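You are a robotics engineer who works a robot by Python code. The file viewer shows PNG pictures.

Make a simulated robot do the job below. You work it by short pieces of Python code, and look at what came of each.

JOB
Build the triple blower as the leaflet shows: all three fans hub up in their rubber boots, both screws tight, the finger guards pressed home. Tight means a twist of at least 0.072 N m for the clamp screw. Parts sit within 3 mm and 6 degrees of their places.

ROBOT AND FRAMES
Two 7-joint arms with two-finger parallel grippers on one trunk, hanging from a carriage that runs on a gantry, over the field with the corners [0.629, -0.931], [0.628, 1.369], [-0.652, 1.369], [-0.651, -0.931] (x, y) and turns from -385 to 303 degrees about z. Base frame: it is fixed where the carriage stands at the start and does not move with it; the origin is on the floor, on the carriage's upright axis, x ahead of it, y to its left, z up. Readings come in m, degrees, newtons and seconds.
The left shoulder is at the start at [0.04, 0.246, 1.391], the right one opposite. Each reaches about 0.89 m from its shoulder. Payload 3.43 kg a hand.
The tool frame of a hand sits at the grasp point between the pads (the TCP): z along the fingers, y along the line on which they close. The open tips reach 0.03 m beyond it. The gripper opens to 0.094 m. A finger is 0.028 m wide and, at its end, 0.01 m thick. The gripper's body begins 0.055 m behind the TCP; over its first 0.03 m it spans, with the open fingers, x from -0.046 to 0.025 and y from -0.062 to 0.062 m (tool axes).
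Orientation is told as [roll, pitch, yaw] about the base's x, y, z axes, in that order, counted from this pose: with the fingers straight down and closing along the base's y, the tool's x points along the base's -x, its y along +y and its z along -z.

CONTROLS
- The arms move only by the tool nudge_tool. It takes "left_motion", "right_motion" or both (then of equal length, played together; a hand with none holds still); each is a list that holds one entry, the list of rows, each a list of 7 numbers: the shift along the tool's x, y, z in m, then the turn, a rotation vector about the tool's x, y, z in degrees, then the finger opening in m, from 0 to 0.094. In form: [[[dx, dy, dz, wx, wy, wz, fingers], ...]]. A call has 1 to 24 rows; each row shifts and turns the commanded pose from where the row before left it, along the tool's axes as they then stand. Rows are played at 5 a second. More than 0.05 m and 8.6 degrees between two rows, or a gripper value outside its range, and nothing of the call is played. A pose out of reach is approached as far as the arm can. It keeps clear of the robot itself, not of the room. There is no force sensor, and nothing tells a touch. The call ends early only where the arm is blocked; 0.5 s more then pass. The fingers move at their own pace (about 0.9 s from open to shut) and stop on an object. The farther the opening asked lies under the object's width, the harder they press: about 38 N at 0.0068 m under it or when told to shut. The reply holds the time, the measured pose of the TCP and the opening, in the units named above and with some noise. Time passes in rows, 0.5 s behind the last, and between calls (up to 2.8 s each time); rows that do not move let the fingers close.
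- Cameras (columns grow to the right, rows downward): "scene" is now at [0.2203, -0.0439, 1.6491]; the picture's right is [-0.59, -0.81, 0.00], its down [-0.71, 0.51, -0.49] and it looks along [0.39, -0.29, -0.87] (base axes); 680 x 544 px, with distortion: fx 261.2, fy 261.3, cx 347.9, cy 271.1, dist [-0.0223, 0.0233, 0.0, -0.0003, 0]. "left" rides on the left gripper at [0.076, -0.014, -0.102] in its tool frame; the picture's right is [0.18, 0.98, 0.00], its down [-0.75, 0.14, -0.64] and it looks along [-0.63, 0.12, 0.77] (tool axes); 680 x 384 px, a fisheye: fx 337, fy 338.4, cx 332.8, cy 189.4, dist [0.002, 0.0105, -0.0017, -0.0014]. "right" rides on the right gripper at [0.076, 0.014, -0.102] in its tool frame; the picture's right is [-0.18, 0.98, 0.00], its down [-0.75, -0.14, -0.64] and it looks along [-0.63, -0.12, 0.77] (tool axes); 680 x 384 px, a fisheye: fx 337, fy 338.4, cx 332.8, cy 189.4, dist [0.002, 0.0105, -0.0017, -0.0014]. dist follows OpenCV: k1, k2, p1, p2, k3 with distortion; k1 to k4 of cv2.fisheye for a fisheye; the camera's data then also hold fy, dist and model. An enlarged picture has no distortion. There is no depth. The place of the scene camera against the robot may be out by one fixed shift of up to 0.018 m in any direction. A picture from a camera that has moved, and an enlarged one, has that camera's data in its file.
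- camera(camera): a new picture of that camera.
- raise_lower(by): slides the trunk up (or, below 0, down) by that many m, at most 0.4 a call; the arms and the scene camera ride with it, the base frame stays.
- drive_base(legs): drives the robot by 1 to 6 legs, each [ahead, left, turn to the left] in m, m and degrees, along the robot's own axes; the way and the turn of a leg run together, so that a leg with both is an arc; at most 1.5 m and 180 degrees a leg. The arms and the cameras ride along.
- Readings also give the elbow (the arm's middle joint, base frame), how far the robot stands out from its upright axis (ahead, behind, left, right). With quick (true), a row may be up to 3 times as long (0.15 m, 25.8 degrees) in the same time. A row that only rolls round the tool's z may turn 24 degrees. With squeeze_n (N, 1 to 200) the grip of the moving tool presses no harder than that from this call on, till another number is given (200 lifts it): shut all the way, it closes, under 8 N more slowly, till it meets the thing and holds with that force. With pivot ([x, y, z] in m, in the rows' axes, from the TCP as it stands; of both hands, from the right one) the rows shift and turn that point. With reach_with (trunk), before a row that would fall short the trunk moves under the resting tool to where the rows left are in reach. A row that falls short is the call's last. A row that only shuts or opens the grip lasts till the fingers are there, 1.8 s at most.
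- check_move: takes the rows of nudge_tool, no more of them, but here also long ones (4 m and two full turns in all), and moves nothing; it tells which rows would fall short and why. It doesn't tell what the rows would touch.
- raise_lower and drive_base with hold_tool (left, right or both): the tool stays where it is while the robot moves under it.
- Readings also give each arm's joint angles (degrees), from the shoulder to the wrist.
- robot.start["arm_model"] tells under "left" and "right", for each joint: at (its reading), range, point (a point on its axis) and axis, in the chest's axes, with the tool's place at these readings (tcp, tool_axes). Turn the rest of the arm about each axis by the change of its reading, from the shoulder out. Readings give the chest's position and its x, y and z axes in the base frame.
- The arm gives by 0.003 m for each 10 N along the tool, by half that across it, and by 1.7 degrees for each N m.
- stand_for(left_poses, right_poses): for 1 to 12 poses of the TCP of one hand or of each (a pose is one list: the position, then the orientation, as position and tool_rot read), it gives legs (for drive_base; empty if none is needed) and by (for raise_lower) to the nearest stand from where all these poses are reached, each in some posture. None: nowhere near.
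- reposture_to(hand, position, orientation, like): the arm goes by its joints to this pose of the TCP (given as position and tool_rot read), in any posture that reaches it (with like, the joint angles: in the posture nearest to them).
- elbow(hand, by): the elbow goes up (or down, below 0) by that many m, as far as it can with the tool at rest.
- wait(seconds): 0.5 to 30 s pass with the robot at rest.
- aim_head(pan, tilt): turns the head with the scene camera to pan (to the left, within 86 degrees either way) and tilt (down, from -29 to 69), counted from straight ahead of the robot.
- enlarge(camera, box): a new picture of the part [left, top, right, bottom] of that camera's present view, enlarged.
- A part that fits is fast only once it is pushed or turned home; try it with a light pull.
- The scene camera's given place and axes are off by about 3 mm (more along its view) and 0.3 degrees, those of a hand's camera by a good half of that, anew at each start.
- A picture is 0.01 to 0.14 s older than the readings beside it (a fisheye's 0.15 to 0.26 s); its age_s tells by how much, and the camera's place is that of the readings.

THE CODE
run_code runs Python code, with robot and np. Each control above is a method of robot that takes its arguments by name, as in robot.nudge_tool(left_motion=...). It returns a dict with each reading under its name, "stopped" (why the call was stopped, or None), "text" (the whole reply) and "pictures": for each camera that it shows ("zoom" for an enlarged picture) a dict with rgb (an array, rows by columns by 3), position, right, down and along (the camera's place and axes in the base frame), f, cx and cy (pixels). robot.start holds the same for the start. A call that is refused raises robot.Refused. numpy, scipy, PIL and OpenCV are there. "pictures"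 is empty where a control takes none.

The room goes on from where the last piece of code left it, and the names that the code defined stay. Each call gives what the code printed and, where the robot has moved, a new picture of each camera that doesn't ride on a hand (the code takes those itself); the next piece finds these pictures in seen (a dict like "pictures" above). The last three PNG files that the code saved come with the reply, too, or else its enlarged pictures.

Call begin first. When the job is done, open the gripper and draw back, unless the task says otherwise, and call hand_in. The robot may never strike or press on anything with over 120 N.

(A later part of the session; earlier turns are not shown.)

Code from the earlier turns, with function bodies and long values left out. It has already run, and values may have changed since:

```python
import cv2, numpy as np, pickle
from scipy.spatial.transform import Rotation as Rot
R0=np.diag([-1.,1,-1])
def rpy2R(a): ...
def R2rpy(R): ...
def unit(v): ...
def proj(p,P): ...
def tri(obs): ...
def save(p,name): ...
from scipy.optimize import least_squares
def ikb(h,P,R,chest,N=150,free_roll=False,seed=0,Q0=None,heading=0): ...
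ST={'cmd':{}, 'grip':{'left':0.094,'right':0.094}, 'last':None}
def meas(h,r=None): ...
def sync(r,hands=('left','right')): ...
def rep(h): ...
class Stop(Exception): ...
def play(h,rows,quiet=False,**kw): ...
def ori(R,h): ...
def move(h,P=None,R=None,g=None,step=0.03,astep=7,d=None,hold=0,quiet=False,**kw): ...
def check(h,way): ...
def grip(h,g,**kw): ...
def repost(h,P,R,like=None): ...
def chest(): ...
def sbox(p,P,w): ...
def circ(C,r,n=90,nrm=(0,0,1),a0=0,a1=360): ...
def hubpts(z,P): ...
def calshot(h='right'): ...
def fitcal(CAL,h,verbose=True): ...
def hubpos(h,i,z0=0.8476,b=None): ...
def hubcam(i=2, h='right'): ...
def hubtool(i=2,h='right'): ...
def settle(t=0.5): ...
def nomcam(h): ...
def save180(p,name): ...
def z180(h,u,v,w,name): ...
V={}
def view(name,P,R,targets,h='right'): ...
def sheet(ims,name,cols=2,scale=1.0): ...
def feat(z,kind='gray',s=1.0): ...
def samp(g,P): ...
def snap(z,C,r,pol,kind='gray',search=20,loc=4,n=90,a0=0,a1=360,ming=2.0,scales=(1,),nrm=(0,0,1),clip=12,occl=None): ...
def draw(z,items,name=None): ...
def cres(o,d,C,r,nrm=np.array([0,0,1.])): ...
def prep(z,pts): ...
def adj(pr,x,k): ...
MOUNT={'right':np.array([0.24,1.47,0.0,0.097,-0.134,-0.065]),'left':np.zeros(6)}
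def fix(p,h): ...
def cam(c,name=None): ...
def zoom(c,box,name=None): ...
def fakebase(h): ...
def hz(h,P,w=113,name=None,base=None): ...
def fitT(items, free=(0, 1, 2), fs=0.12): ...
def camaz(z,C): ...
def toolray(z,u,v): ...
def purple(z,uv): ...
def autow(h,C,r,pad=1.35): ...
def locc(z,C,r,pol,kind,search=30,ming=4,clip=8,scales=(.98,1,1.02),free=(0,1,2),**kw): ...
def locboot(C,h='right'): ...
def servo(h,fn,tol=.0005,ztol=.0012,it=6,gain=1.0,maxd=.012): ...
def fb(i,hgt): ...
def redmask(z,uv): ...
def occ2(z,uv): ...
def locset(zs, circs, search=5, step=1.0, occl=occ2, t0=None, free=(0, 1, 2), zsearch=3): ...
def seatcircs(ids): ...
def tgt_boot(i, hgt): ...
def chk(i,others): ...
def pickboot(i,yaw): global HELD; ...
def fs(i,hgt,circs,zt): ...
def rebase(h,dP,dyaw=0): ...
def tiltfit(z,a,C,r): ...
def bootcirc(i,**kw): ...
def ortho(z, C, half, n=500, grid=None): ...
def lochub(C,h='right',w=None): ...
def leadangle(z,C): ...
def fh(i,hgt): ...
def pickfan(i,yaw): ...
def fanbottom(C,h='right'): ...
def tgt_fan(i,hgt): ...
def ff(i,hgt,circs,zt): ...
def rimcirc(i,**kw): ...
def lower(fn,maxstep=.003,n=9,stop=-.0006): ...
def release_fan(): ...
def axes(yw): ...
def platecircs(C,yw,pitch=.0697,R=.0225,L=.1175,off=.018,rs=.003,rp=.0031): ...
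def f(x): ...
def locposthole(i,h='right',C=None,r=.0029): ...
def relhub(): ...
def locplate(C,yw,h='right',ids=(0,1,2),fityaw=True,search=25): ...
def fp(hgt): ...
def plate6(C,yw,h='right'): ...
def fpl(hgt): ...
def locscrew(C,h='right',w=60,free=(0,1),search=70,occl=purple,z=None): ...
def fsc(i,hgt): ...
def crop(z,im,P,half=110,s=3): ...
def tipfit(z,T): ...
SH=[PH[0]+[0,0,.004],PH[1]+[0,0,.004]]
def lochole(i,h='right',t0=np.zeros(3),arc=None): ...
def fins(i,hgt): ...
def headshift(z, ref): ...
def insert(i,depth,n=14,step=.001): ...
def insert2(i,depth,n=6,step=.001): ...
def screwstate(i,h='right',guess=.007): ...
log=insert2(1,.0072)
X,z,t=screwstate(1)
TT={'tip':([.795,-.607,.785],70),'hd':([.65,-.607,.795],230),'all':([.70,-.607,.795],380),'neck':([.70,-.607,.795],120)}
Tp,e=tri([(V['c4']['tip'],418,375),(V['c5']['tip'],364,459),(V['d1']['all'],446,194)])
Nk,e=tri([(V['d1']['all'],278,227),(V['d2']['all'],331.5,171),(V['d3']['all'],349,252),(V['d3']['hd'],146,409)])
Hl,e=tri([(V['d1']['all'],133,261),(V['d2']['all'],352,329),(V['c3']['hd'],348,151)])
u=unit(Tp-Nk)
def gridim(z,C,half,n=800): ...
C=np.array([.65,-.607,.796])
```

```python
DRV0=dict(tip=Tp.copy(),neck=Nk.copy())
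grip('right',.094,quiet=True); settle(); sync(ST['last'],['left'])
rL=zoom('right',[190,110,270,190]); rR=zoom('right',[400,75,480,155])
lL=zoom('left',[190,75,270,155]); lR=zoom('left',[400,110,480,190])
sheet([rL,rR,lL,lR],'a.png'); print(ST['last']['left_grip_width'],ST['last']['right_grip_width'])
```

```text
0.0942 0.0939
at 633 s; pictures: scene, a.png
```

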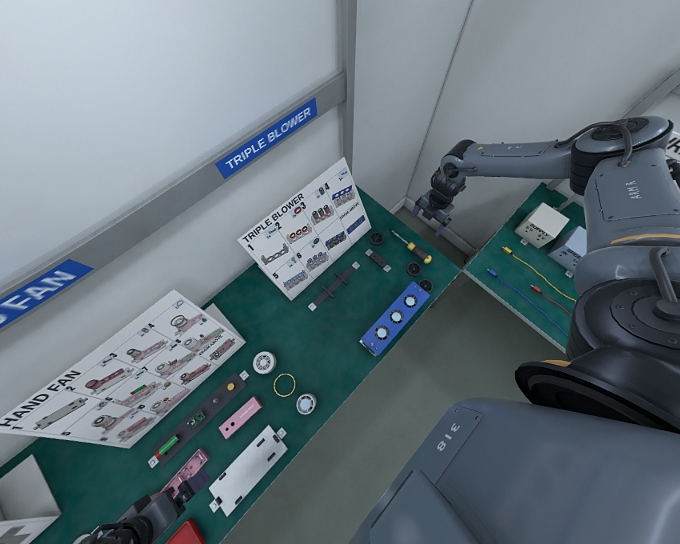

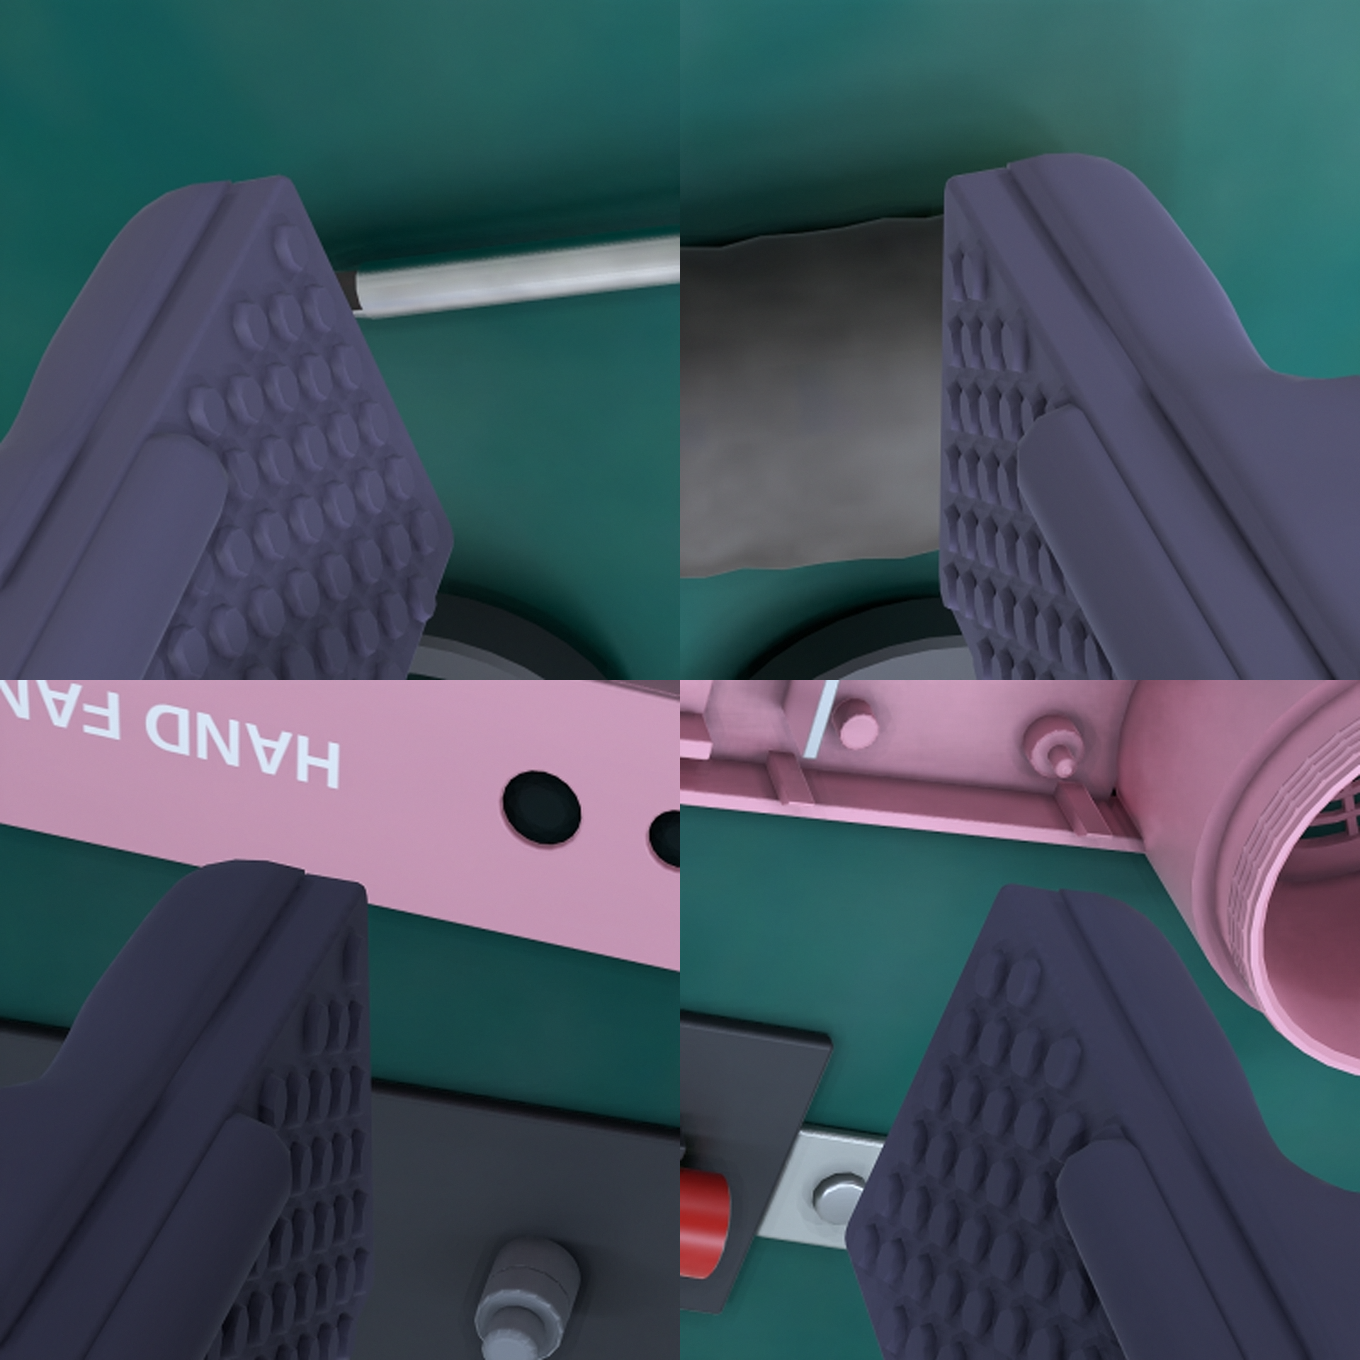

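```python
def symtri(r1,r2):
    (o1,d1),(o2,d2)=r1,r2; M=np.diag([1,-1,1.]); A=np.zeros((3,3)); b=np.zeros(3)
    for o,d in ((M@o1,M@d1),(o2,d2)):
        Q=np.eye(3)-np.outer(d,d); A+=Q; b+=Q@o
    return np.linalg.solve(A,b)
FR=[((288,177),(269,178)),((232,181),(328,163)),((178,435),(390,405))]; FL=[((362,203),(325,205)),((304,190),(379,210)),((243,435),(442,458))]
def yoff(r,dy): return (r[0]+[0,dy,0],r[1])
P3=[symtri(yoff(toolray(rL,*a),.0003),yoff(toolray(rR,*b_),.0003)) for a,b_ in FR]; print(np.array(P3)*1000)
def f(x):
    out=[]
    for X,(a,b_) in zip(P3,FL):
        for zz,uv,Xs in ((lL,a,X*[1,-1,1]),(lR,b_,X)):
            o,d=toolray(zz,*uv); v=Xs-o-x/1000; out.append((v-d*(v@d))*1000)
    return np.concatenate(out)
s=least_squares(f,np.zeros(3)); print(s.x,np.std(s.fun))
MOUNT['left']=np.r_[s.x,0,0,0]
def Rax(z,x):
    z=unit(z); x=unit(np.array(x)-z*(np.array(x)@z)); return np.stack([x,np.cross(z,x),z],1)
ch=np.array([.33,-.07,1.50])
for P in ([.62,-.12,1.0],[.62,-.12,1.06],[.58,-.15,1.0],[.55,-.10,1.0],[.66,-.15,1.0]):
    Q,mg,el=ikb('right',np.array(P)+[0,-.056,.01],rpy2R([0,0,90]),ch); k=np.where(Q[:,2]<-60)[0]
    print(P,'right',np.round(Q[k[0]]) if len(k) else None,mg[k[0]] if len(k) else None)
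    for nm,x in (('cam down',[0,0,-1]),('cam up',[0,0,1]),('cam near',[-1,0,0]),('cam far',[1,0,0])):
        Q,mg,el=ikb('left',P,Rax([0,-1,0],x),ch)
        if len(Q): print('    ',nm,np.round(Q[0]),round(mg[0]),el[0])
```

```text
[[13.8109 47.558  30.0627]
 [14.3143 50.7062 29.676 ]
 [11.6453 48.0991  7.0552]]
[ 1.9463 -0.8867  0.9417] 0.14816390298537632
[0.62, -0.12, 1.0] right [  79.   22. -125.  115.  -58.  -25.   89.] 22.433753093853568
     cam down [ 27.  32. -92.  82.   2.  40.  28.] 55 [0.5096 0.3281 1.2294]
     cam up [  38.   29. -111.   81.   24.   38. -138.] 34 [0.5499 0.3176 1.2481]
     cam near [ 27.  32. -90.  82.  -0.  40. 117.] 55 [0.506  0.3282 1.2276]
     cam far [ 26.  32. -90.  82.  -0.  40. -64.] 55 [0.5057 0.3282 1.2275]
[0.62, -0.12, 1.06] right [  89.   21. -125.  124.  -60.  -19.   98.] 20.396622674522078
     cam down [  9.  32. -55.  94. -33.  28.  11.] 50 [0.433  0.3317 1.2039]
     cam up [  44.   35. -113.   95.   22.   31. -138.] 34 [0.5648 0.3474 1.2797]
     cam near [  9.  32. -56.  94. -33.  29. 102.] 50 [0.4349 0.3331 1.2051]
     cam far [  9.  32. -56.  94. -33.  28. -79.] 50 [0.4334 0.332  1.2042]
[0.58, -0.15, 1.0] right [  76.   27. -125.  122.  -59.  -32.   90.] 21.780977222922857
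     cam down [ 23.  30. -90.  85.   0.  35.  23.] 53 [0.4908 0.3179 1.2152]
     cam up [  36.   27. -115.   83.   27.   33. -140.] 32 [0.5469 0.3025 1.2382]
     cam near [ 23.  30. -90.  85.  -0.  35. 113.] 53 [0.4896 0.3179 1.2147]
     cam far [ 23.  30. -90.  85.   0.  35. -67.] 53 [0.49   0.3179 1.2149]
[0.55, -0.1, 1.0] right [  75.   15. -126.  121.  -62.  -32.  102.] 21.26225082220259
     cam down [ 10.  36. -72.  90. -18.  36.   9.] 54 [0.4275 0.3517 1.2142]
     cam up [  36.   34. -118.   89.   28.   35. -143.] 29 [0.5322 0.3411 1.2505]
     cam near [  4.  34. -62.  89. -28.  35.  93.] 55 [0.4046 0.3415 1.2046]
     cam far [  7.  35. -68.  89. -22.  36. -83.] 55 [0.4184 0.3483 1.2105]
[0.66, -0.15, 1.0] right [  81.   27. -124.  111.  -56.  -21.   81.] 22.653733623775622
     cam down [ 30.  26. -90.  75.   0.  41.  30.] 49 [0.5303 0.294  1.224 ]
     cam up [  39.   24. -109.   74.   23.   39. -134.] 38 [0.566  0.2843 1.2437]
     cam near [ 29.  26. -88.  75.  -2.  41. 119.] 49 [0.5267 0.2939 1.2218]
     cam far [ 31.  26. -91.  75.   1.  41. -59.] 49 [0.5319 0.294  1.2249]
at 633 s; pictures: none, as the robot has not moved
```

```python
DG=Nk-u*.018; print(DG)
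move('right',[.69,-.61,.91],178.7,g=.05,quiet=True)
move('right',[DG[0],DG[1],.85],quiet=True); settle()
z=hz('right',DG,200); 
def drvmodel(N,u):
    a=unit(np.cross(u,[0,0,1])); return [np.array([N+u*s for s in np.linspace(-.104,.104,27)])]+[np.array([N+u*s+a*sg*r_ for s,r_ in ((-.008,.013),(-.02,.0123),(-.03,.0135),(-.045,.0157),(-.06,.0162),(-.075,.0162),(-.09,.0162)) for sg in (-1,1)])]
save(draw(z,drvmodel(Nk,u)),'a.png'); print(z['tcp'],meas('right')[0])
```

```text
[ 0.6798 -0.6031  0.7913]
[ 0.6789 -0.6033  0.8499] [ 0.6791 -0.6041  0.8487]
at 638 s; pictures: scene, a.png
```

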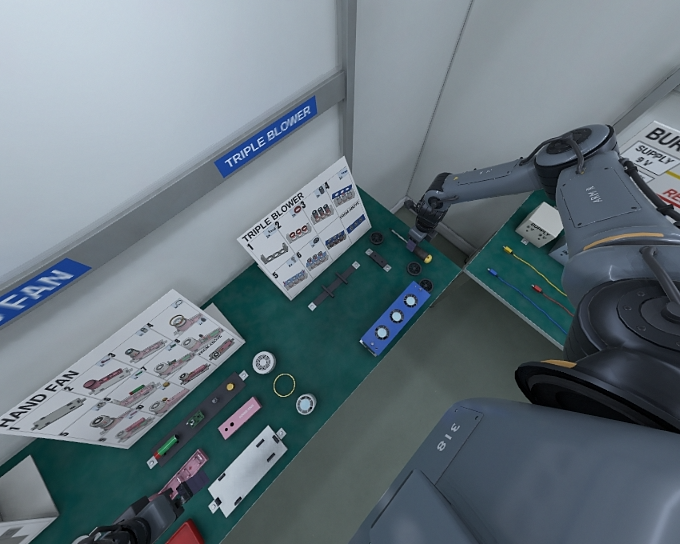

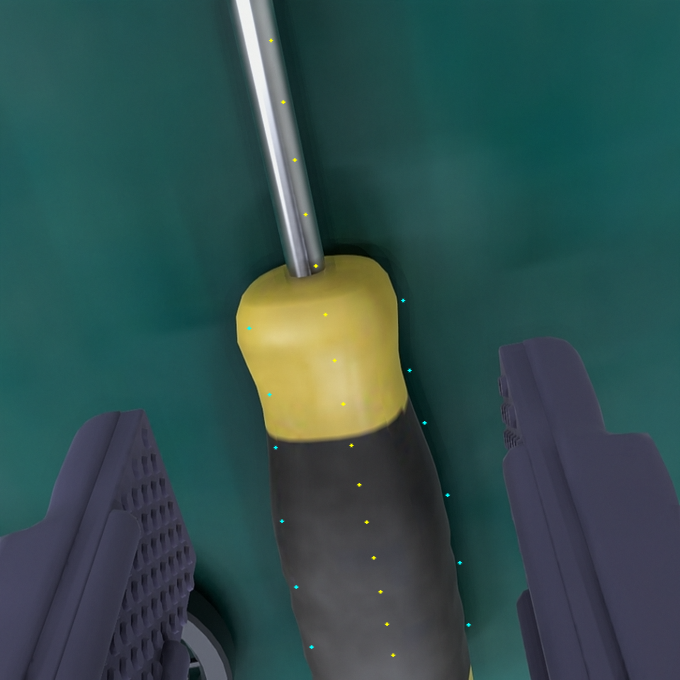

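```python
move('right',d=[0,.0012,-.025],step=.01,quiet=True); settle(); z=hz('right',DG,200); print(z['tcp'],meas('right')[0])
zz=(z['tcp'][2]+meas('right')[0][2])/2
move('right',d=[0,0,.8140-zz],step=.004,quiet=True); settle(); z0=hz('right',DG,260); print(z0['tcp'],meas('right')[0])
grip('right',0.0,squeeze_n=38); settle(); z1=hz('right',DG,260)
PICK=(meas('right')[0].copy(),ST['cmd']['right'][0].copy(),ST['cmd']['right'][1].copy(),z1['tcp'].copy())
move('right',d=[0,0,.006],step=.002,quiet=True); move('right',d=[0,0,.04],step=.012); settle(); z2=hz('right',DG+[0,0,.046],260)
sheet([z0,z1,z2],'a.png',cols=3,scale=.8); DREF=z2
```

```text
[ 0.6806 -0.604   0.8241] [ 0.6799 -0.6049  0.8229]
[ 0.6797 -0.6044  0.8139] [ 0.6786 -0.6038  0.8139]
right t641.7 pos [ 0.6785 -0.6036  0.814 ] rpy [0.1, -0.1, 178.7] w 0.0274 dev mm [-1.3 -1.7 -1.5] deg [-0.1  0.1  0. ] q [  53   60 -110   68  -35    1  -78] 
right t644.4 pos [ 0.6809 -0.6046  0.8619] rpy [0.1, 0.0, 178.7] w 0.0274 dev mm [ 1.1 -2.7  0.4] deg [-0.1  0.  -0. ] q [  58   67 -109   77  -40   -2  -78]
at 645 s; pictures: scene, a.png
```

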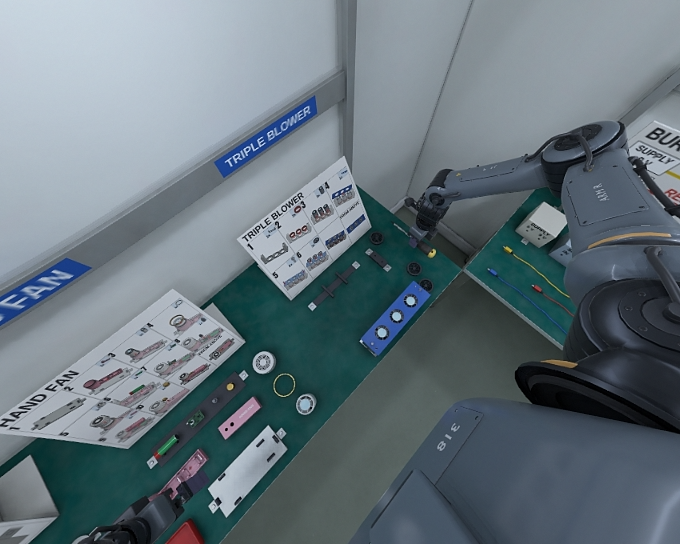

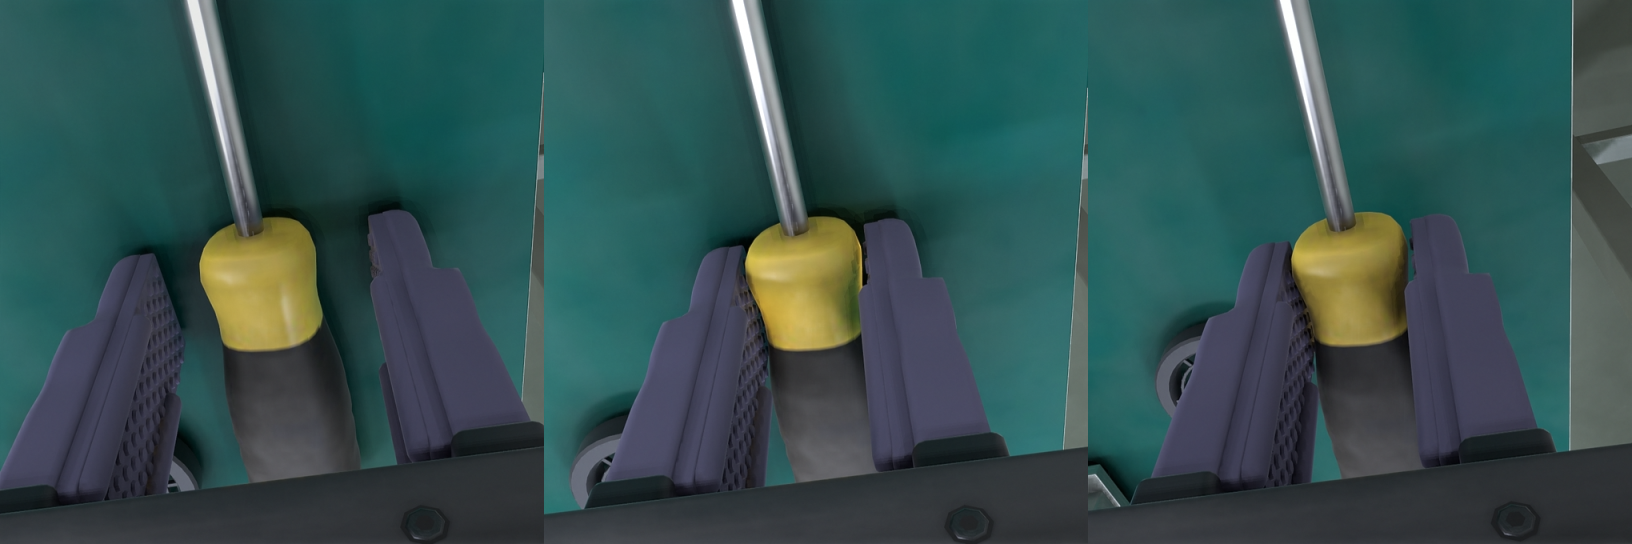

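```python
move('right',[.66,-.58,.97],quiet=True)
r=robot.raise_lower(by=0.07); sync(r); rep('right'); rep('left'); print(chest())
move('right',[.62,-.45,1.05],90,quiet=True)
NR=np.array([.018,-.00035,.024]); UR=unit([.997,0,.079])
RL=Rax([0,-1,0],[-1,0,0])
check('left',[([.60,.18,1.05],[-45,0,0]),([.60,.03,1.03],RL)]); print(R2rpy(RL))
check('right',[([.60,-.19,1.05],[-4.5,0,0])])
```

```text
right t647.7 pos [ 0.6591 -0.5809  1.0358] rpy [0.2, -0.1, 178.7] w 0.0274 dev mm [0. 0. 0.] deg [0. 0. 0.] q [  67   81 -104   99  -54   -9  -74] 
left t647.7 pos [0.6156 0.3032 1.0999] rpy [0.1, -0.2, 0.1] w 0.0942 dev mm [0. 0. 0.] deg [0. 0. 0.] q [  70   81 -101  127  -66  -21  132] 
[ 0.3299 -0.071   1.5134]
every row is in reach
[-90.   0.   0.]
right hand would fall short: row 1 (row 1: joint 5, 7 at its end (1 is at the shoulder); short by 0.021 m and 7.0 degrees; another posture of the arm reaches the last pose; with reach_with the robot looks for a place from which the rows are in reach)
at 651 s; pictures: scene
```

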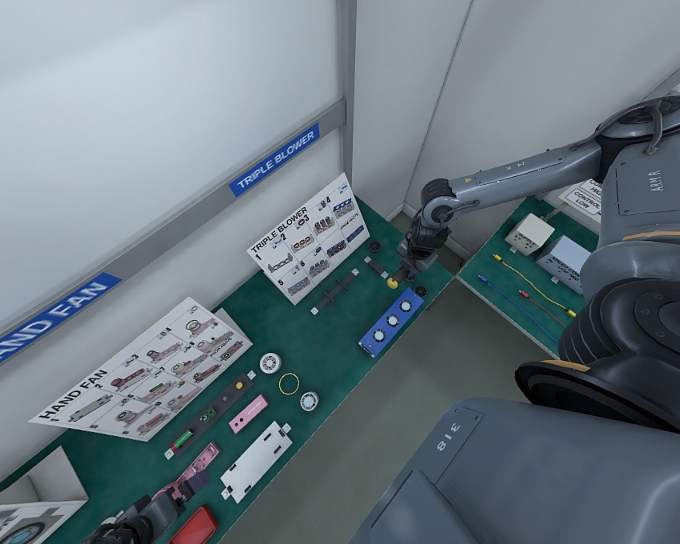

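```python
RRH=Rot.from_euler('x',-4.53,degrees=True).as_matrix()@rpy2R([0,0,90])
c=check('right',[([.60,-.20,1.05],RRH)])
if 'short' not in c['text']:
    move('right',[.60,-.20,1.05],RRH)
    move('left',[.60,.18,1.05],[-45,0,0],g=.06,quiet=True)
    move('left',[.60,.0,1.028],RL); settle()
    def drv_from_right():
        P,R=meas('right'); return P+R@NR,R@UR
    N,U=drv_from_right(); print(N,U)
    b=cam('left'); z=hz('left',N-U*.03,220)
    sheet([b,draw(z,[drvmodel(N,U)[0]])],'a.png')
```

```text
every row is in reach
right t652.8 pos [ 0.6032 -0.2016  1.0512] rpy [-0.2, 4.2, 89.9] w 0.0274 dev mm [ 3.2 -1.6  1.2] deg [ 0.3 -0.2 -0.1] q [  76   25 -117  121  -72  -27   95] 
left t656.7 pos [0.5955 0.0001 1.0293] rpy [-90.1, 0.0, -0.2] w 0.06 dev mm [-4.5  0.1  1.3] deg [-0.1  0.  -0.2] q [  32   48 -102   91   12   47  122] 
[ 0.602  -0.2208  1.0295] [-0.0015 -1.     -0.0075]
at 657 s; pictures: scene, a.png
```

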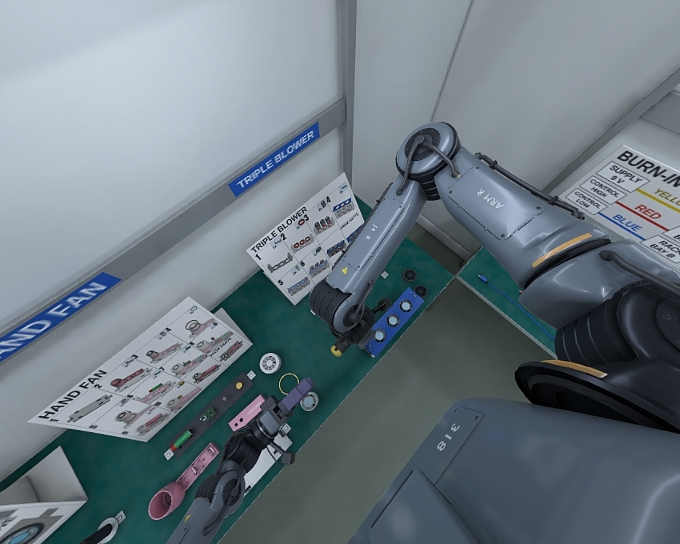

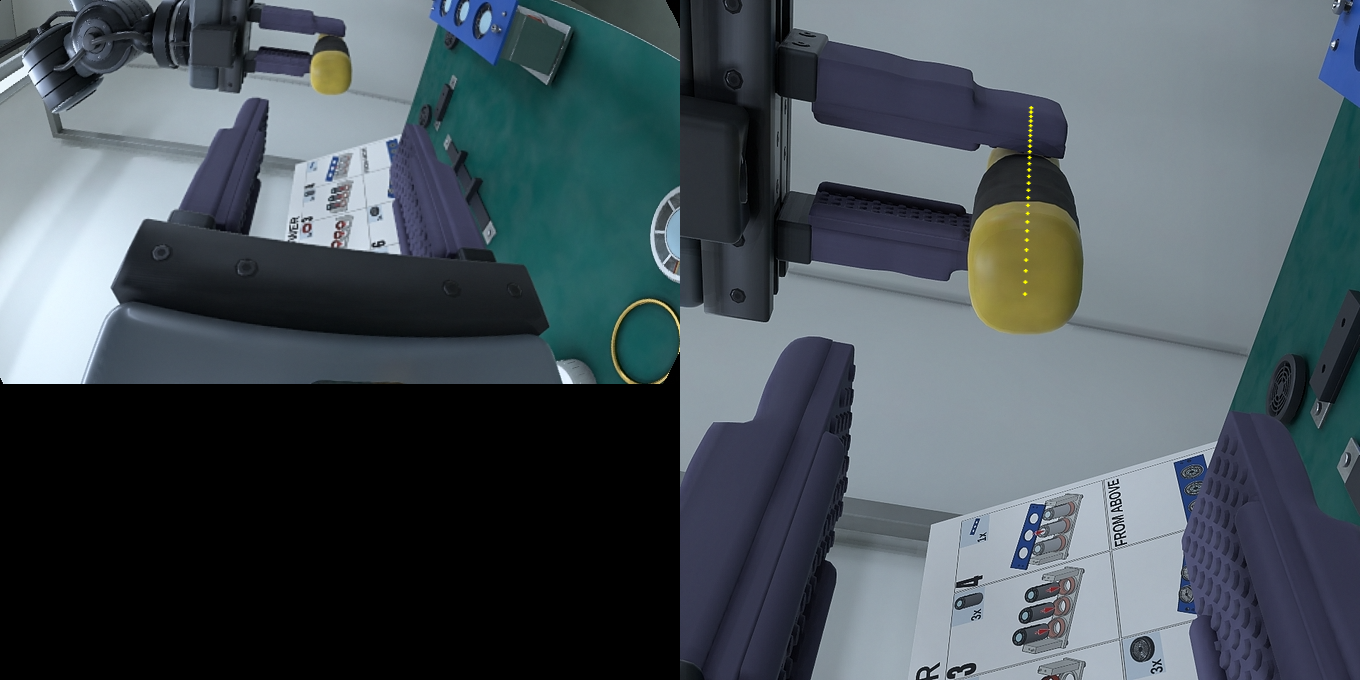

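```python
def gom(h,P,tol=.0012,it=3,step=.015):
    for k in range(it):
        e=np.array(P)-meas(h)[0]
        if np.linalg.norm(e)<tol: break
        move(h,d=e,quiet=True,step=step); settle()
move('left',R=Rot.from_euler('z',.1,degrees=True).as_matrix()@Rot.from_euler('x',.4,degrees=True).as_matrix()@ST['cmd']['left'][1],quiet=True)
gom('left',N-U*.145); rep('left'); rep('right')
S=cam('scene'); zs=hz('scene',N-U*.11,70,base=S)
P,R=meas('left'); fing=np.array([P+R@[sx_*.0138,-.03,zz] for sx_ in (-1,1) for zz in (.03,.015,0,-.015)])
zr=hz('right',N+U*.03,300)
sheet([draw(zs,drvmodel(N,U)+[fing]),draw(zr,drvmodel(N,U))],'a.png')
```

```text
left t661.6 pos [ 0.6022 -0.0771  1.0309] rpy [-89.2, 0.0, -0.2] w 0.06 dev mm [-0.1 -0.5  0.8] deg [ 0.4 -0.  -0.3] q [  32   40 -101   91   10   39  122] 
right t661.6 pos [ 0.6016 -0.2011  1.0522] rpy [-0.2, 4.1, 89.9] w 0.0274 dev mm [ 1.6 -1.1  2.2] deg [ 0.4 -0.2 -0.1] q [  76   25 -117  121  -72  -27   95]
at 662 s; pictures: scene, a.png
```

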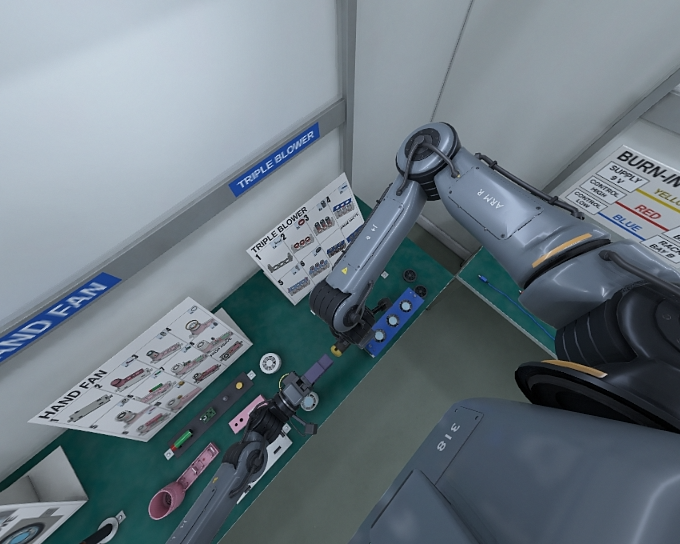

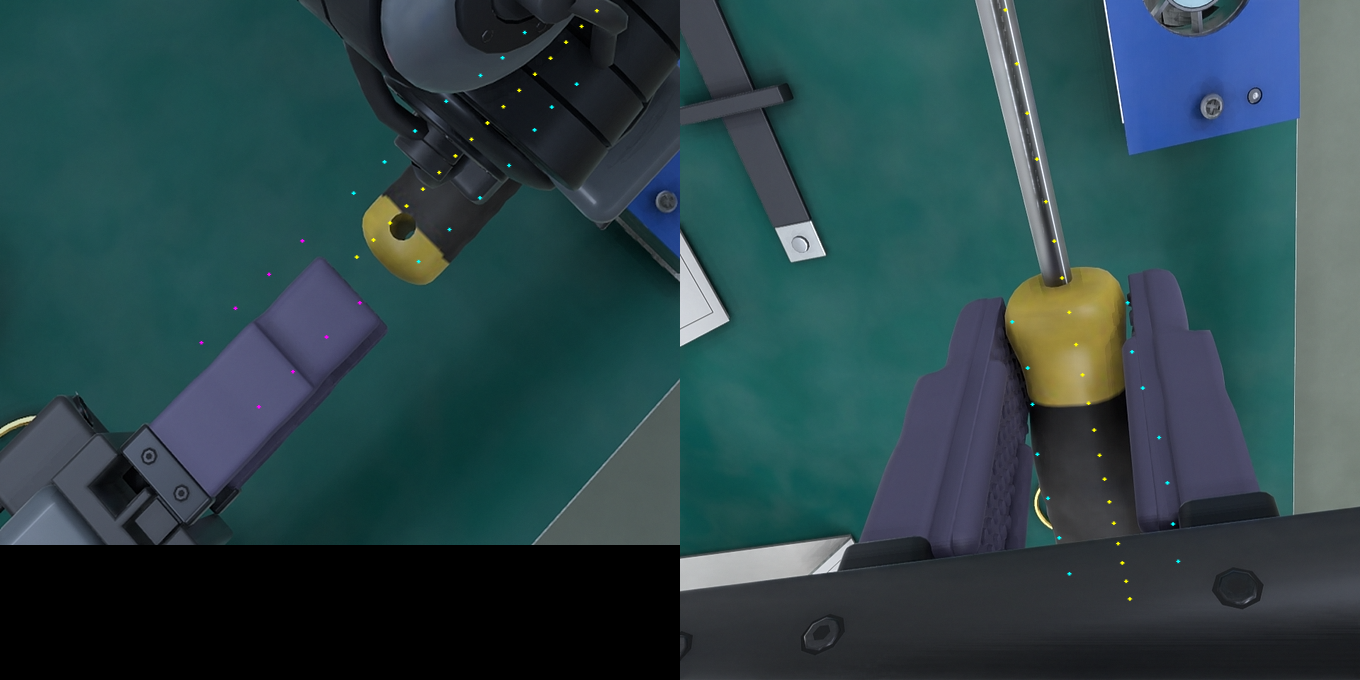

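```python
move('left',d=[.002,0,0],quiet=True)
move('left',d=U*.03,step=.01,quiet=True); settle()
S=cam('scene'); zs=hz('scene',N-U*.10,50,base=S); P,R=meas('left'); print(P,S['position'])
C=np.array([.594,-.12,N[2]])
b=cam('left'); zl=hz('left',N-U*.06,200)
sheet([gridim(zs,C,.05,680),gridim(zs,C+[0,0,.04],.05,680),draw(zl,[drvmodel(N,U)[0]]),zs],'a.png')
```

```text
[ 0.6026 -0.1075  1.0298] [ 0.5339 -0.1156  1.7607]
at 664 s; pictures: scene, a.png
```

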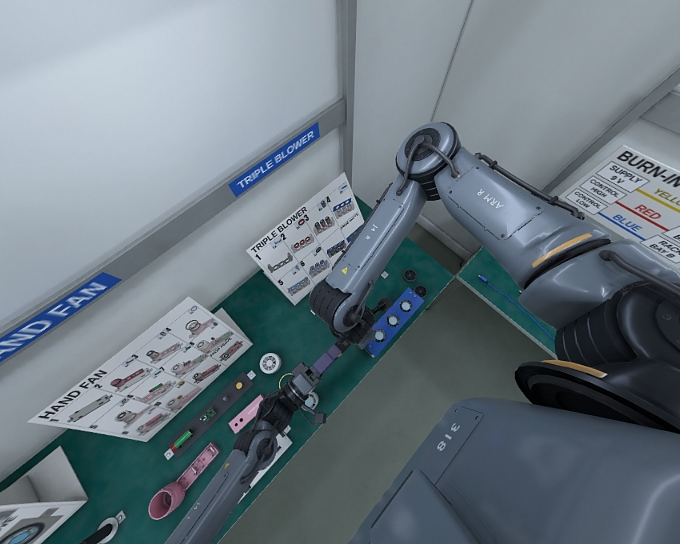

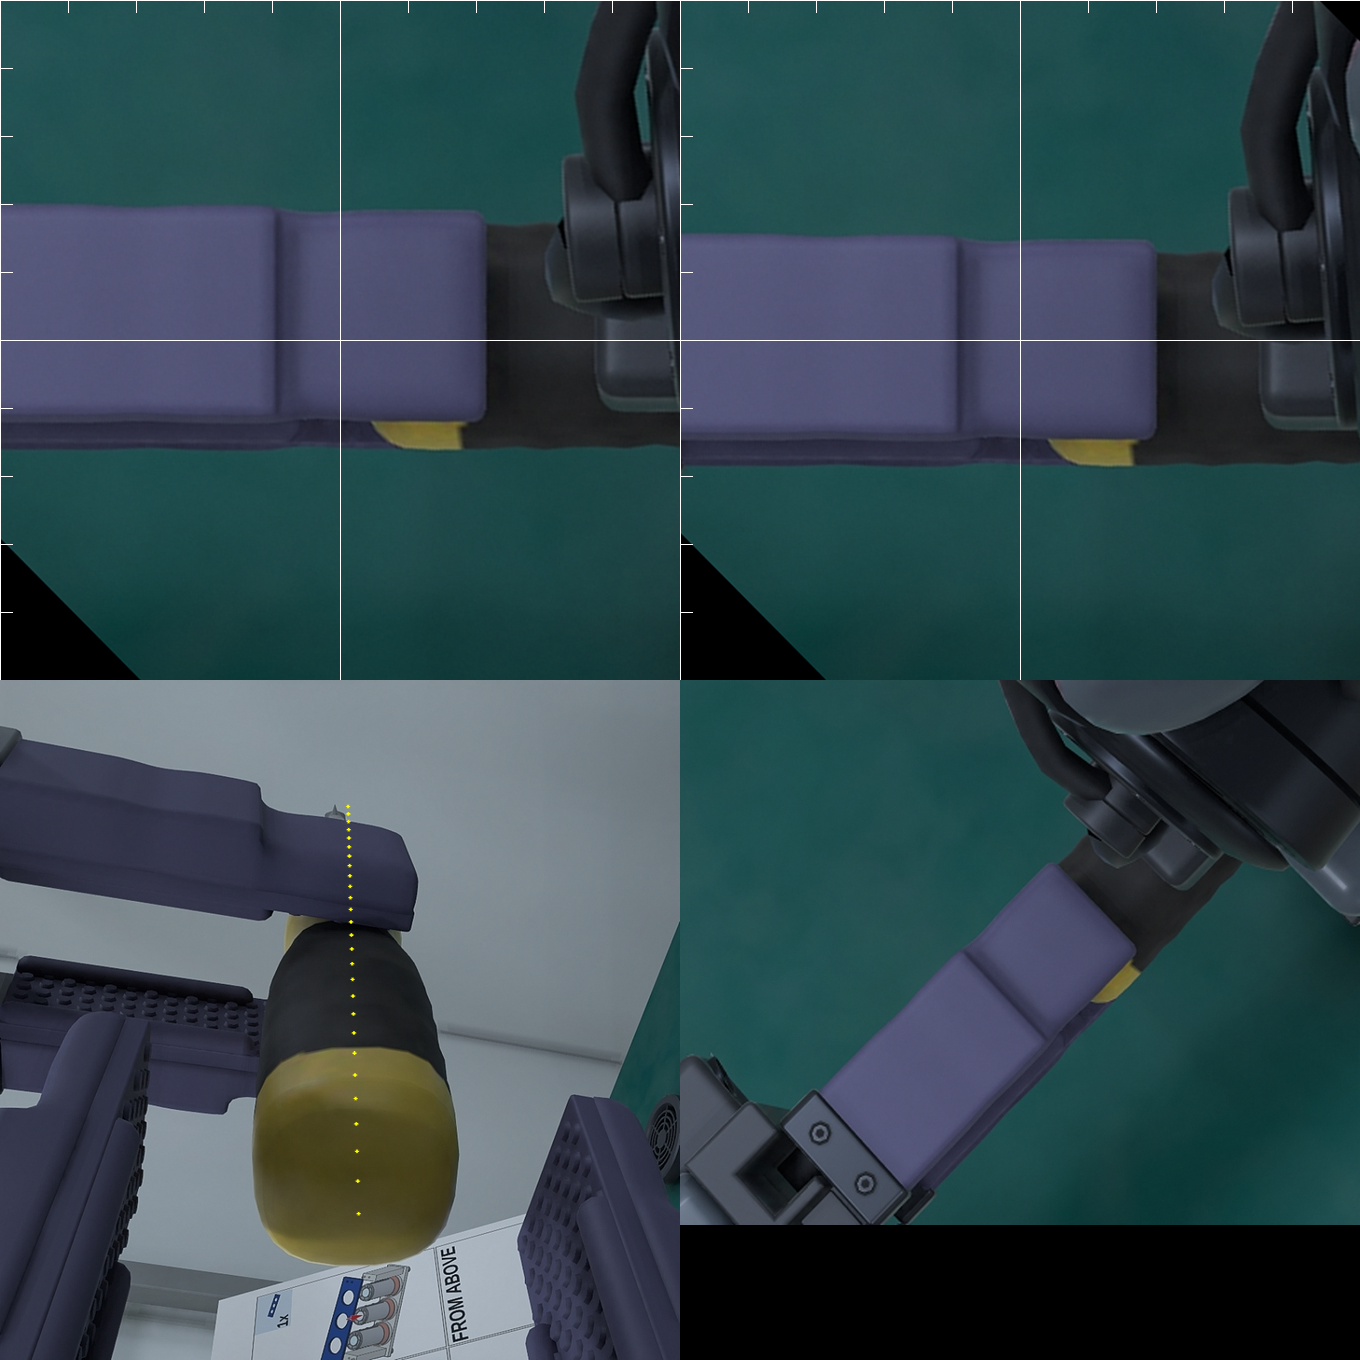

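```python
def shaftpts(z,A,B,r=.003,n=25,kind='ngreen',loc=22):
    # centre points of the shaft in the picture, by its two outer edges
    g=feat(z,kind,1.0); out=[]
    for s_ in np.linspace(0,1,n):
        X=A+(B-A)*s_; p=proj(z,X); t=unit(proj(z,X+(B-A)*.01)-p); nn=np.array([-t[1],t[0]])
        if not(4<p[1]<676 and 4<p[0]<676): continue
        w=np.linalg.norm(proj(z,X+r*unit(np.cross(B-A,X-z['position'])))-p); ss=np.arange(-loc-w-3,loc+w+3,.25); v=samp(g,p+ss[:,None]*nn); gr=np.abs(np.gradient(v)); k=int(round(2*w*4))
        sc=np.minimum(gr[:-k],np.percentile(gr,97))+np.minimum(gr[k:],np.percentile(gr,97)); j=sc.argmax(); out.append(p+nn*(ss[j]+w))
    return np.array(out)
for uv in ((316.5,0),(376.5,270)):
    o,d=toolray(zr,*uv); 
    s_=((.024+.06*(o[0]-.018))-o[2])/(d[2]-.06*d[0]); print('right tool',(o+d*s_)*1000)
for uv in ((335,127),(356,470),(346,260)):
    o,d=toolray(zl,*uv); print('left tool at x=0',(o-d*o[0]/d[0])*1000)
print('tip by scene?'); zt=hz('scene',N+U*.08,50,base=S); save(draw(zt,[drvmodel(N,U)[0]]),'a.png')
```

```text
right tool [67.9533 -0.8083 26.9972]
right tool [20.5244 -0.5717 24.1515]
left tool at x=0 [  0.      -3.8122 215.8537]
left tool at x=0 [ 0.      1.075  27.9557]
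left tool at x=0 [  0.      -0.487  112.1669]
tip by scene?
at 664 s; pictures: a.png
```

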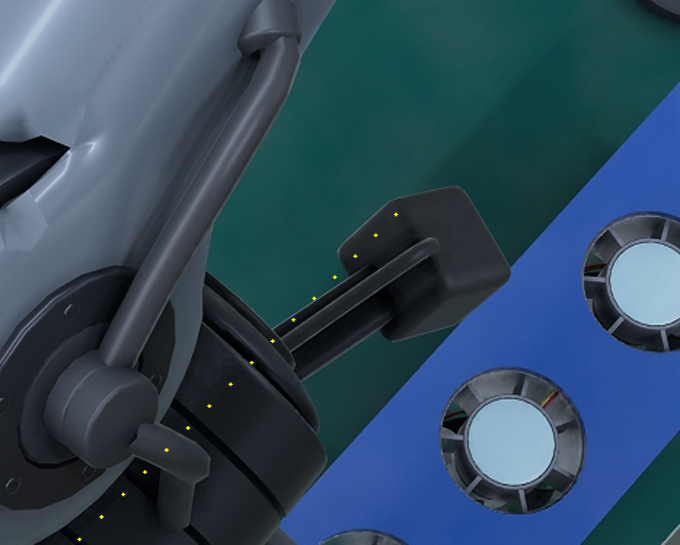

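```python
def tmove(h,dt=(0,0,0),w=(0,0,0),**kw):
    P,R=ST['cmd'][h]; return move(h,P+R@np.array(dt),R@Rot.from_rotvec(np.radians(w)).as_matrix(),**kw)
tmove('left',[0,.0008,.038],[1.5,0,0],step=.008); settle()
zl=hz('left',N-U*.03,240); S=cam('scene'); zs=hz('scene',N-U*.09,50,base=S)
P,R=zl['tcp'],zl['R']; axl=np.array([P+R@[0,0,s_] for s_ in np.linspace(-.03,.177,24)])
C=np.array([.594,-.13,N[2]])
sheet([draw(zl,[axl]),gridim(zs,C,.05,680)],'a.png')
```

```text
left t665.0 pos [ 0.6024 -0.1436  1.0291] rpy [-90.8, 0.1, -0.3] w 0.06 dev mm [-2.   1.   0.3] deg [ 0.3  0.1 -0.4] q [  31   31 -100   86   11   35  122]
at 665 s; pictures: scene, a.png
```

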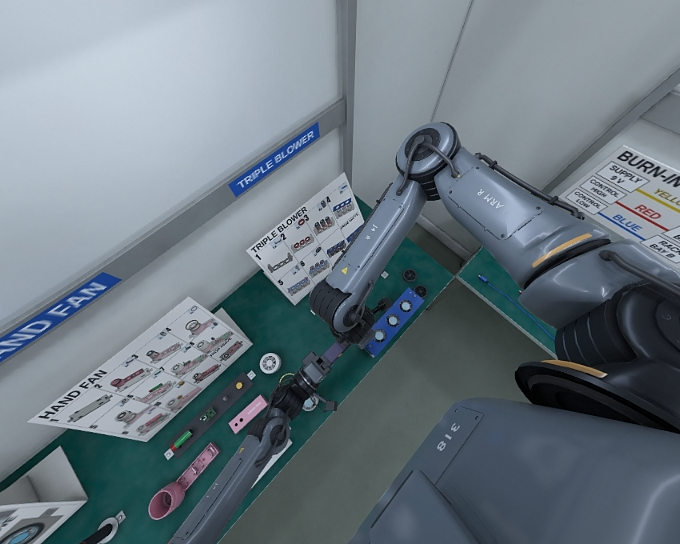

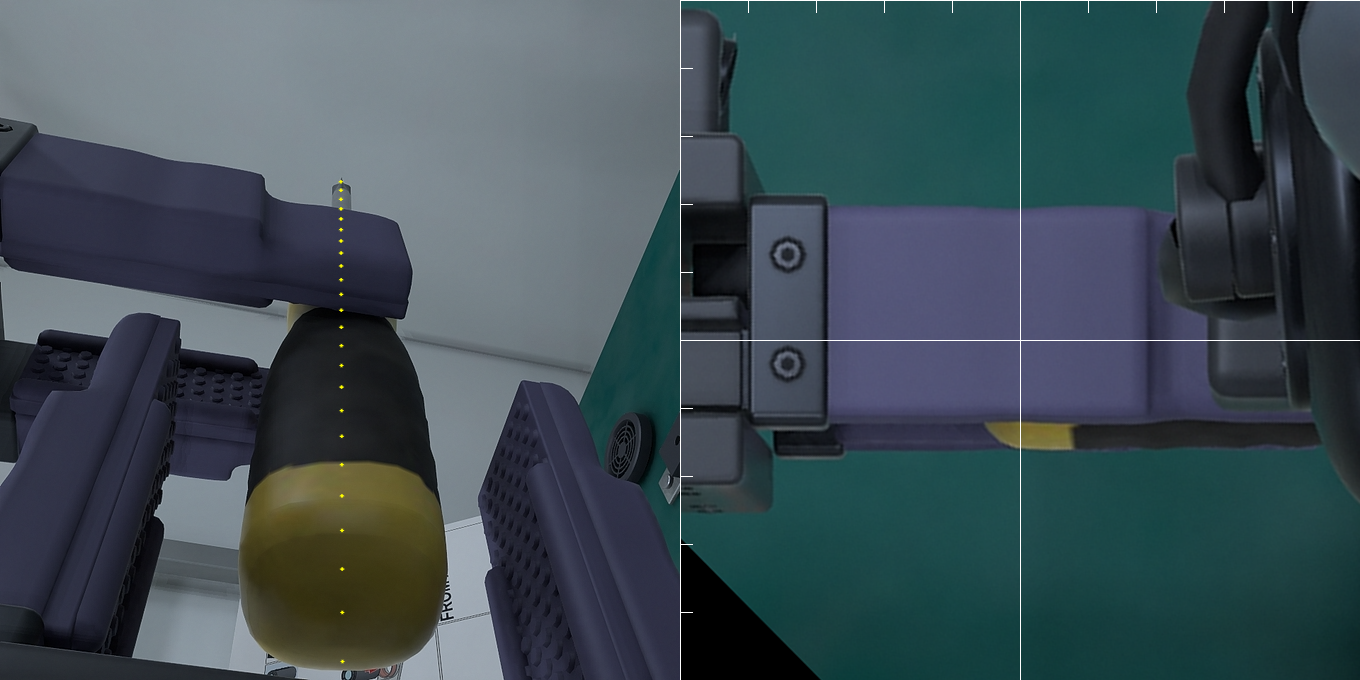

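```python
HO=dict(left=meas('left'),right=meas('right'),ql=ST['last']['left_joint angles'],qr=ST['last']['right_joint angles'],chest=chest())
grip('left',0.0,squeeze_n=38); settle(); rep('right')
zl1=hz('left',N-U*.03,240)
if .028<ST['last']['left_grip_width']<.036:
    grip('right',.05); move('right',d=[0,-.005,.045],step=.012); settle()
    zl2=hz('left',N-U*.03,240); P,R=zl2['tcp'],zl2['R']; axl=np.array([P+R@[0,0,s_] for s_ in np.linspace(-.03,.177,24)])
    sheet([zl1,draw(zl2,[axl])],'a.png')
```

```text
left t666.8 pos [ 0.6026 -0.1435  1.0295] rpy [-91.0, 0.5, -0.1] w 0.0302 dev mm [-1.8  1.1  0.7] deg [ 0.1  0.5 -0.2] q [  31   31 -100   86   11   36  123] 
right t667.3 pos [ 0.6024 -0.2009  1.052 ] rpy [-0.3, 4.5, 90.0] w 0.0276 dev mm [ 2.4 -0.9  2. ] deg [ 0.  -0.3  0. ] q [  76   25 -117  121  -72  -28   95] 
right t668.1 pos [ 0.6024 -0.2009  1.052 ] rpy [-0.3, 4.5, 90.0] w 0.0506 dev mm [ 2.4 -0.9  2. ] deg [ 0.  -0.3  0. ] q [  76   25 -117  121  -72  -28   95] 
right t669.4 pos [ 0.603  -0.2033  1.0947] rpy [-0.3, 4.3, 90.0] w 0.0506 dev mm [ 3.   1.7 -0.3] deg [ 0.2 -0.3  0. ] q [  86   24 -120  128  -71  -21  101]
at 670 s; pictures: scene, a.png
```

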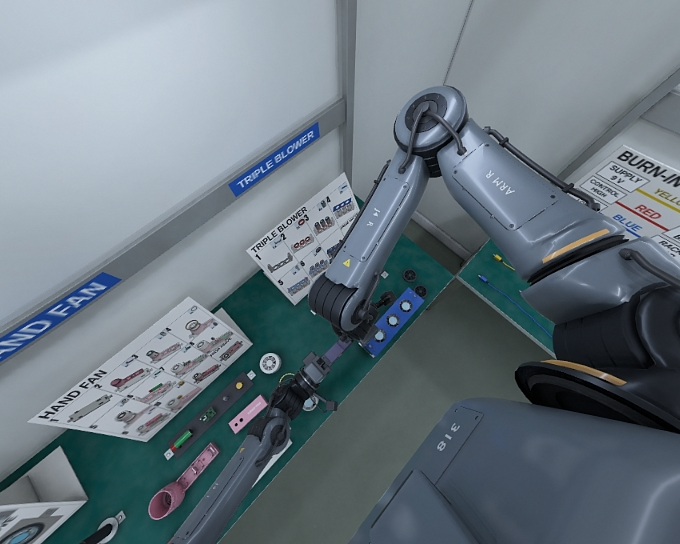

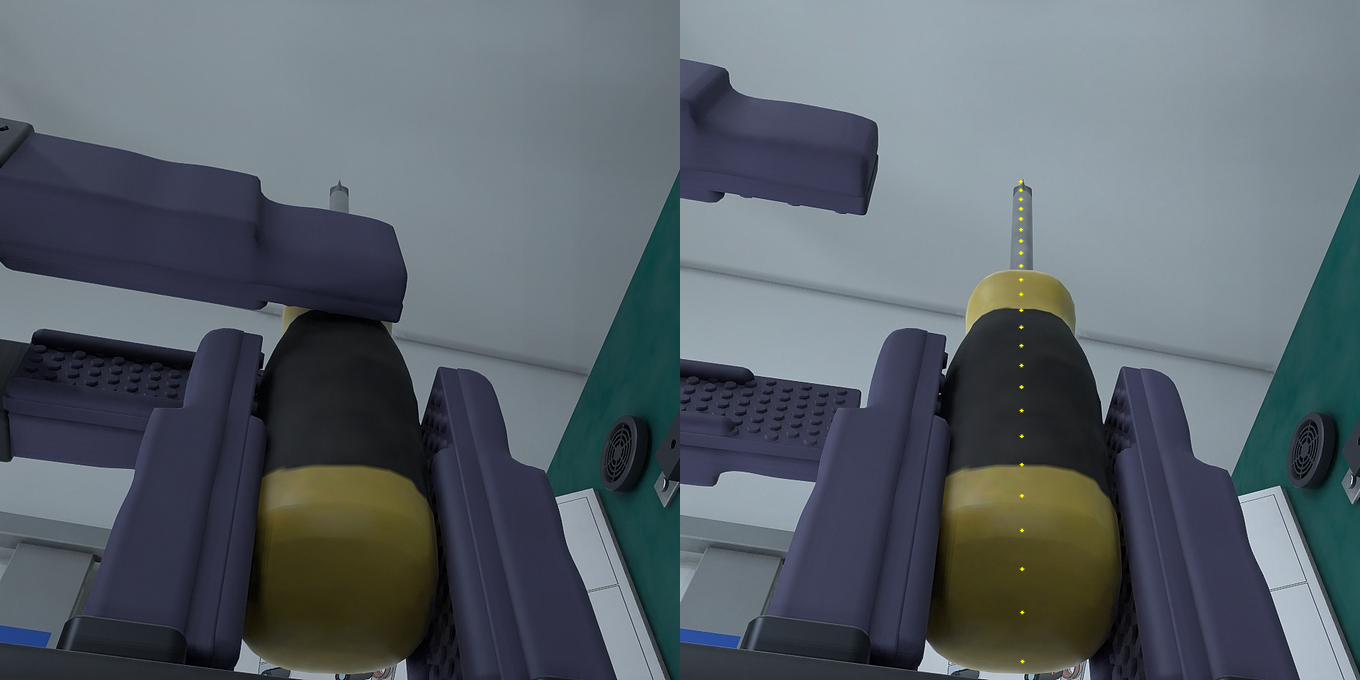

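```python
move('right',[.58,-.50,1.11],90,step=.025)
c=check('left',[([.58,-.10,1.12],[-45,0,0]),([.56,-.02,1.15],0)])
ch=np.array([.24,-.46,1.62])
for P in ([.547,-.223,1.047],[.552,-.458,1.047]):
    Q,mg,el=ikb('left',P,R0,ch,free_roll=True); k=np.where(Q[:,2]<-60)[0]; q2,_,_=ikb('left',P,R0,ch,Q0=Q[k[0]]); print(P,np.round(q2),mg[k[0]],el[k[0]])
def lookpose(h,camP,target,tilt):
    # tool pose with the camera at camP, tool tilted by tilt from straight down toward the target, camera behind
    d=np.array(target)-camP; yaw=np.degrees(np.arctan2(d[1],d[0])); R=rpy2R([0,-tilt,yaw]); o,Rc=nomcam(h); P=camP-R@o
    c=Rc.T@R.T@unit(d); return P,R,np.degrees(np.arctan2(c[1],c[2]))
for tg,cp in (([.547,-.223,.873],[.52,-.46,.96]),([.552,-.458,.873],[.552,-.69,.95]),([.547,-.223,.873],[.38,-.39,.94]),([.552,-.458,.873],[.39,-.62,.94])):
    for tilt in (35,45):
        P,R,a=lookpose('right',np.array(cp),tg,tilt); Q,mg,el=ikb('right',P,R,ch); print(cp,tilt,P,round(a),[(np.round(Q[0]),round(mg[0]),el[0])] if len(Q) else None)
```

```text
right t672.7 pos [ 0.5799 -0.4984  1.1146] rpy [-0.1, -0.4, 89.9] w 0.0506 dev mm [-0.1  1.6  4.6] deg [ 0.4 -0.1 -0.1] q [  86   94 -117  128  -65  -18   30] 
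left hand would fall short: row 2 (row 2: joint 5, 7 at its end (1 is at the shoulder); short by 0.049 m and 24.0 degrees; another posture of the arm reaches the last pose; with reach_with the robot looks for a place from which the rows are in reach)
[0.547, -0.223, 1.047] [[ 40.  49. -86. 103. -59. -37. 132.]] 34.17359682448175 [0.4947 0.0101 1.4801]
[0.552, -0.458, 1.047] [[  82.  -12. -147.   90.  -35.   -8. -167.]] 25.241276429776185 [ 0.5771 -0.2083  1.4543]
[0.52, -0.46, 0.96] 35 [ 0.5476 -0.3416  0.92  ] -5 [(array([ 27.,   4., -89.,  52., -19., -11.,  24.]), 27, array([ 0.4355, -0.6958,  1.3176]))]
[0.52, -0.46, 0.96] 45 [ 0.5482 -0.3365  0.9416] -15 [(array([ 28.,   8., -92.,  56., -13.,  -2.,  26.]), 31, array([ 0.4367, -0.7195,  1.3183]))]
[0.552, -0.69, 0.95] 35 [ 0.566  -0.5692  0.91  ] -4 [(array([ 31.,  30., -92.,  63., -23.,   6.,  18.]), 53, array([ 0.4397, -0.8468,  1.3545]))]
[0.552, -0.69, 0.95] 45 [ 0.566  -0.5641  0.9316] -14 [(array([ 30.,  32., -91.,  64., -21.,  16.,  17.]), 55, array([ 0.4335, -0.8592,  1.3578]))]
[0.38, -0.39, 0.94] 35 [ 0.4753 -0.3145  0.9   ] -1 [(array([ 12.,  -3., -95.,  51.,  17., -29.,  42.]), 20, array([ 0.3486, -0.6602,  1.29  ]))]
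[0.38, -0.39, 0.94] 45 [ 0.4789 -0.3109  0.9216] -11 [(array([  9.,  -0., -94.,  53.,  26., -20.,  35.]), 23, array([ 0.3303, -0.6732,  1.2852]))]
[0.39, -0.62, 0.94] 35 [ 0.4853 -0.5445  0.9   ] -2 [(array([ 11.,  31., -90.,  77.,  15., -20.,  39.]), 54, array([ 0.3374, -0.8561,  1.32  ]))]
[0.39, -0.62, 0.94] 45 [ 0.4889 -0.5409  0.9216] -12 [(array([  6.,  33., -86.,  78.,  22., -10.,  33.]), 56, array([ 0.3142, -0.8637,  1.3204]))]
at 673 s; pictures: scene
```

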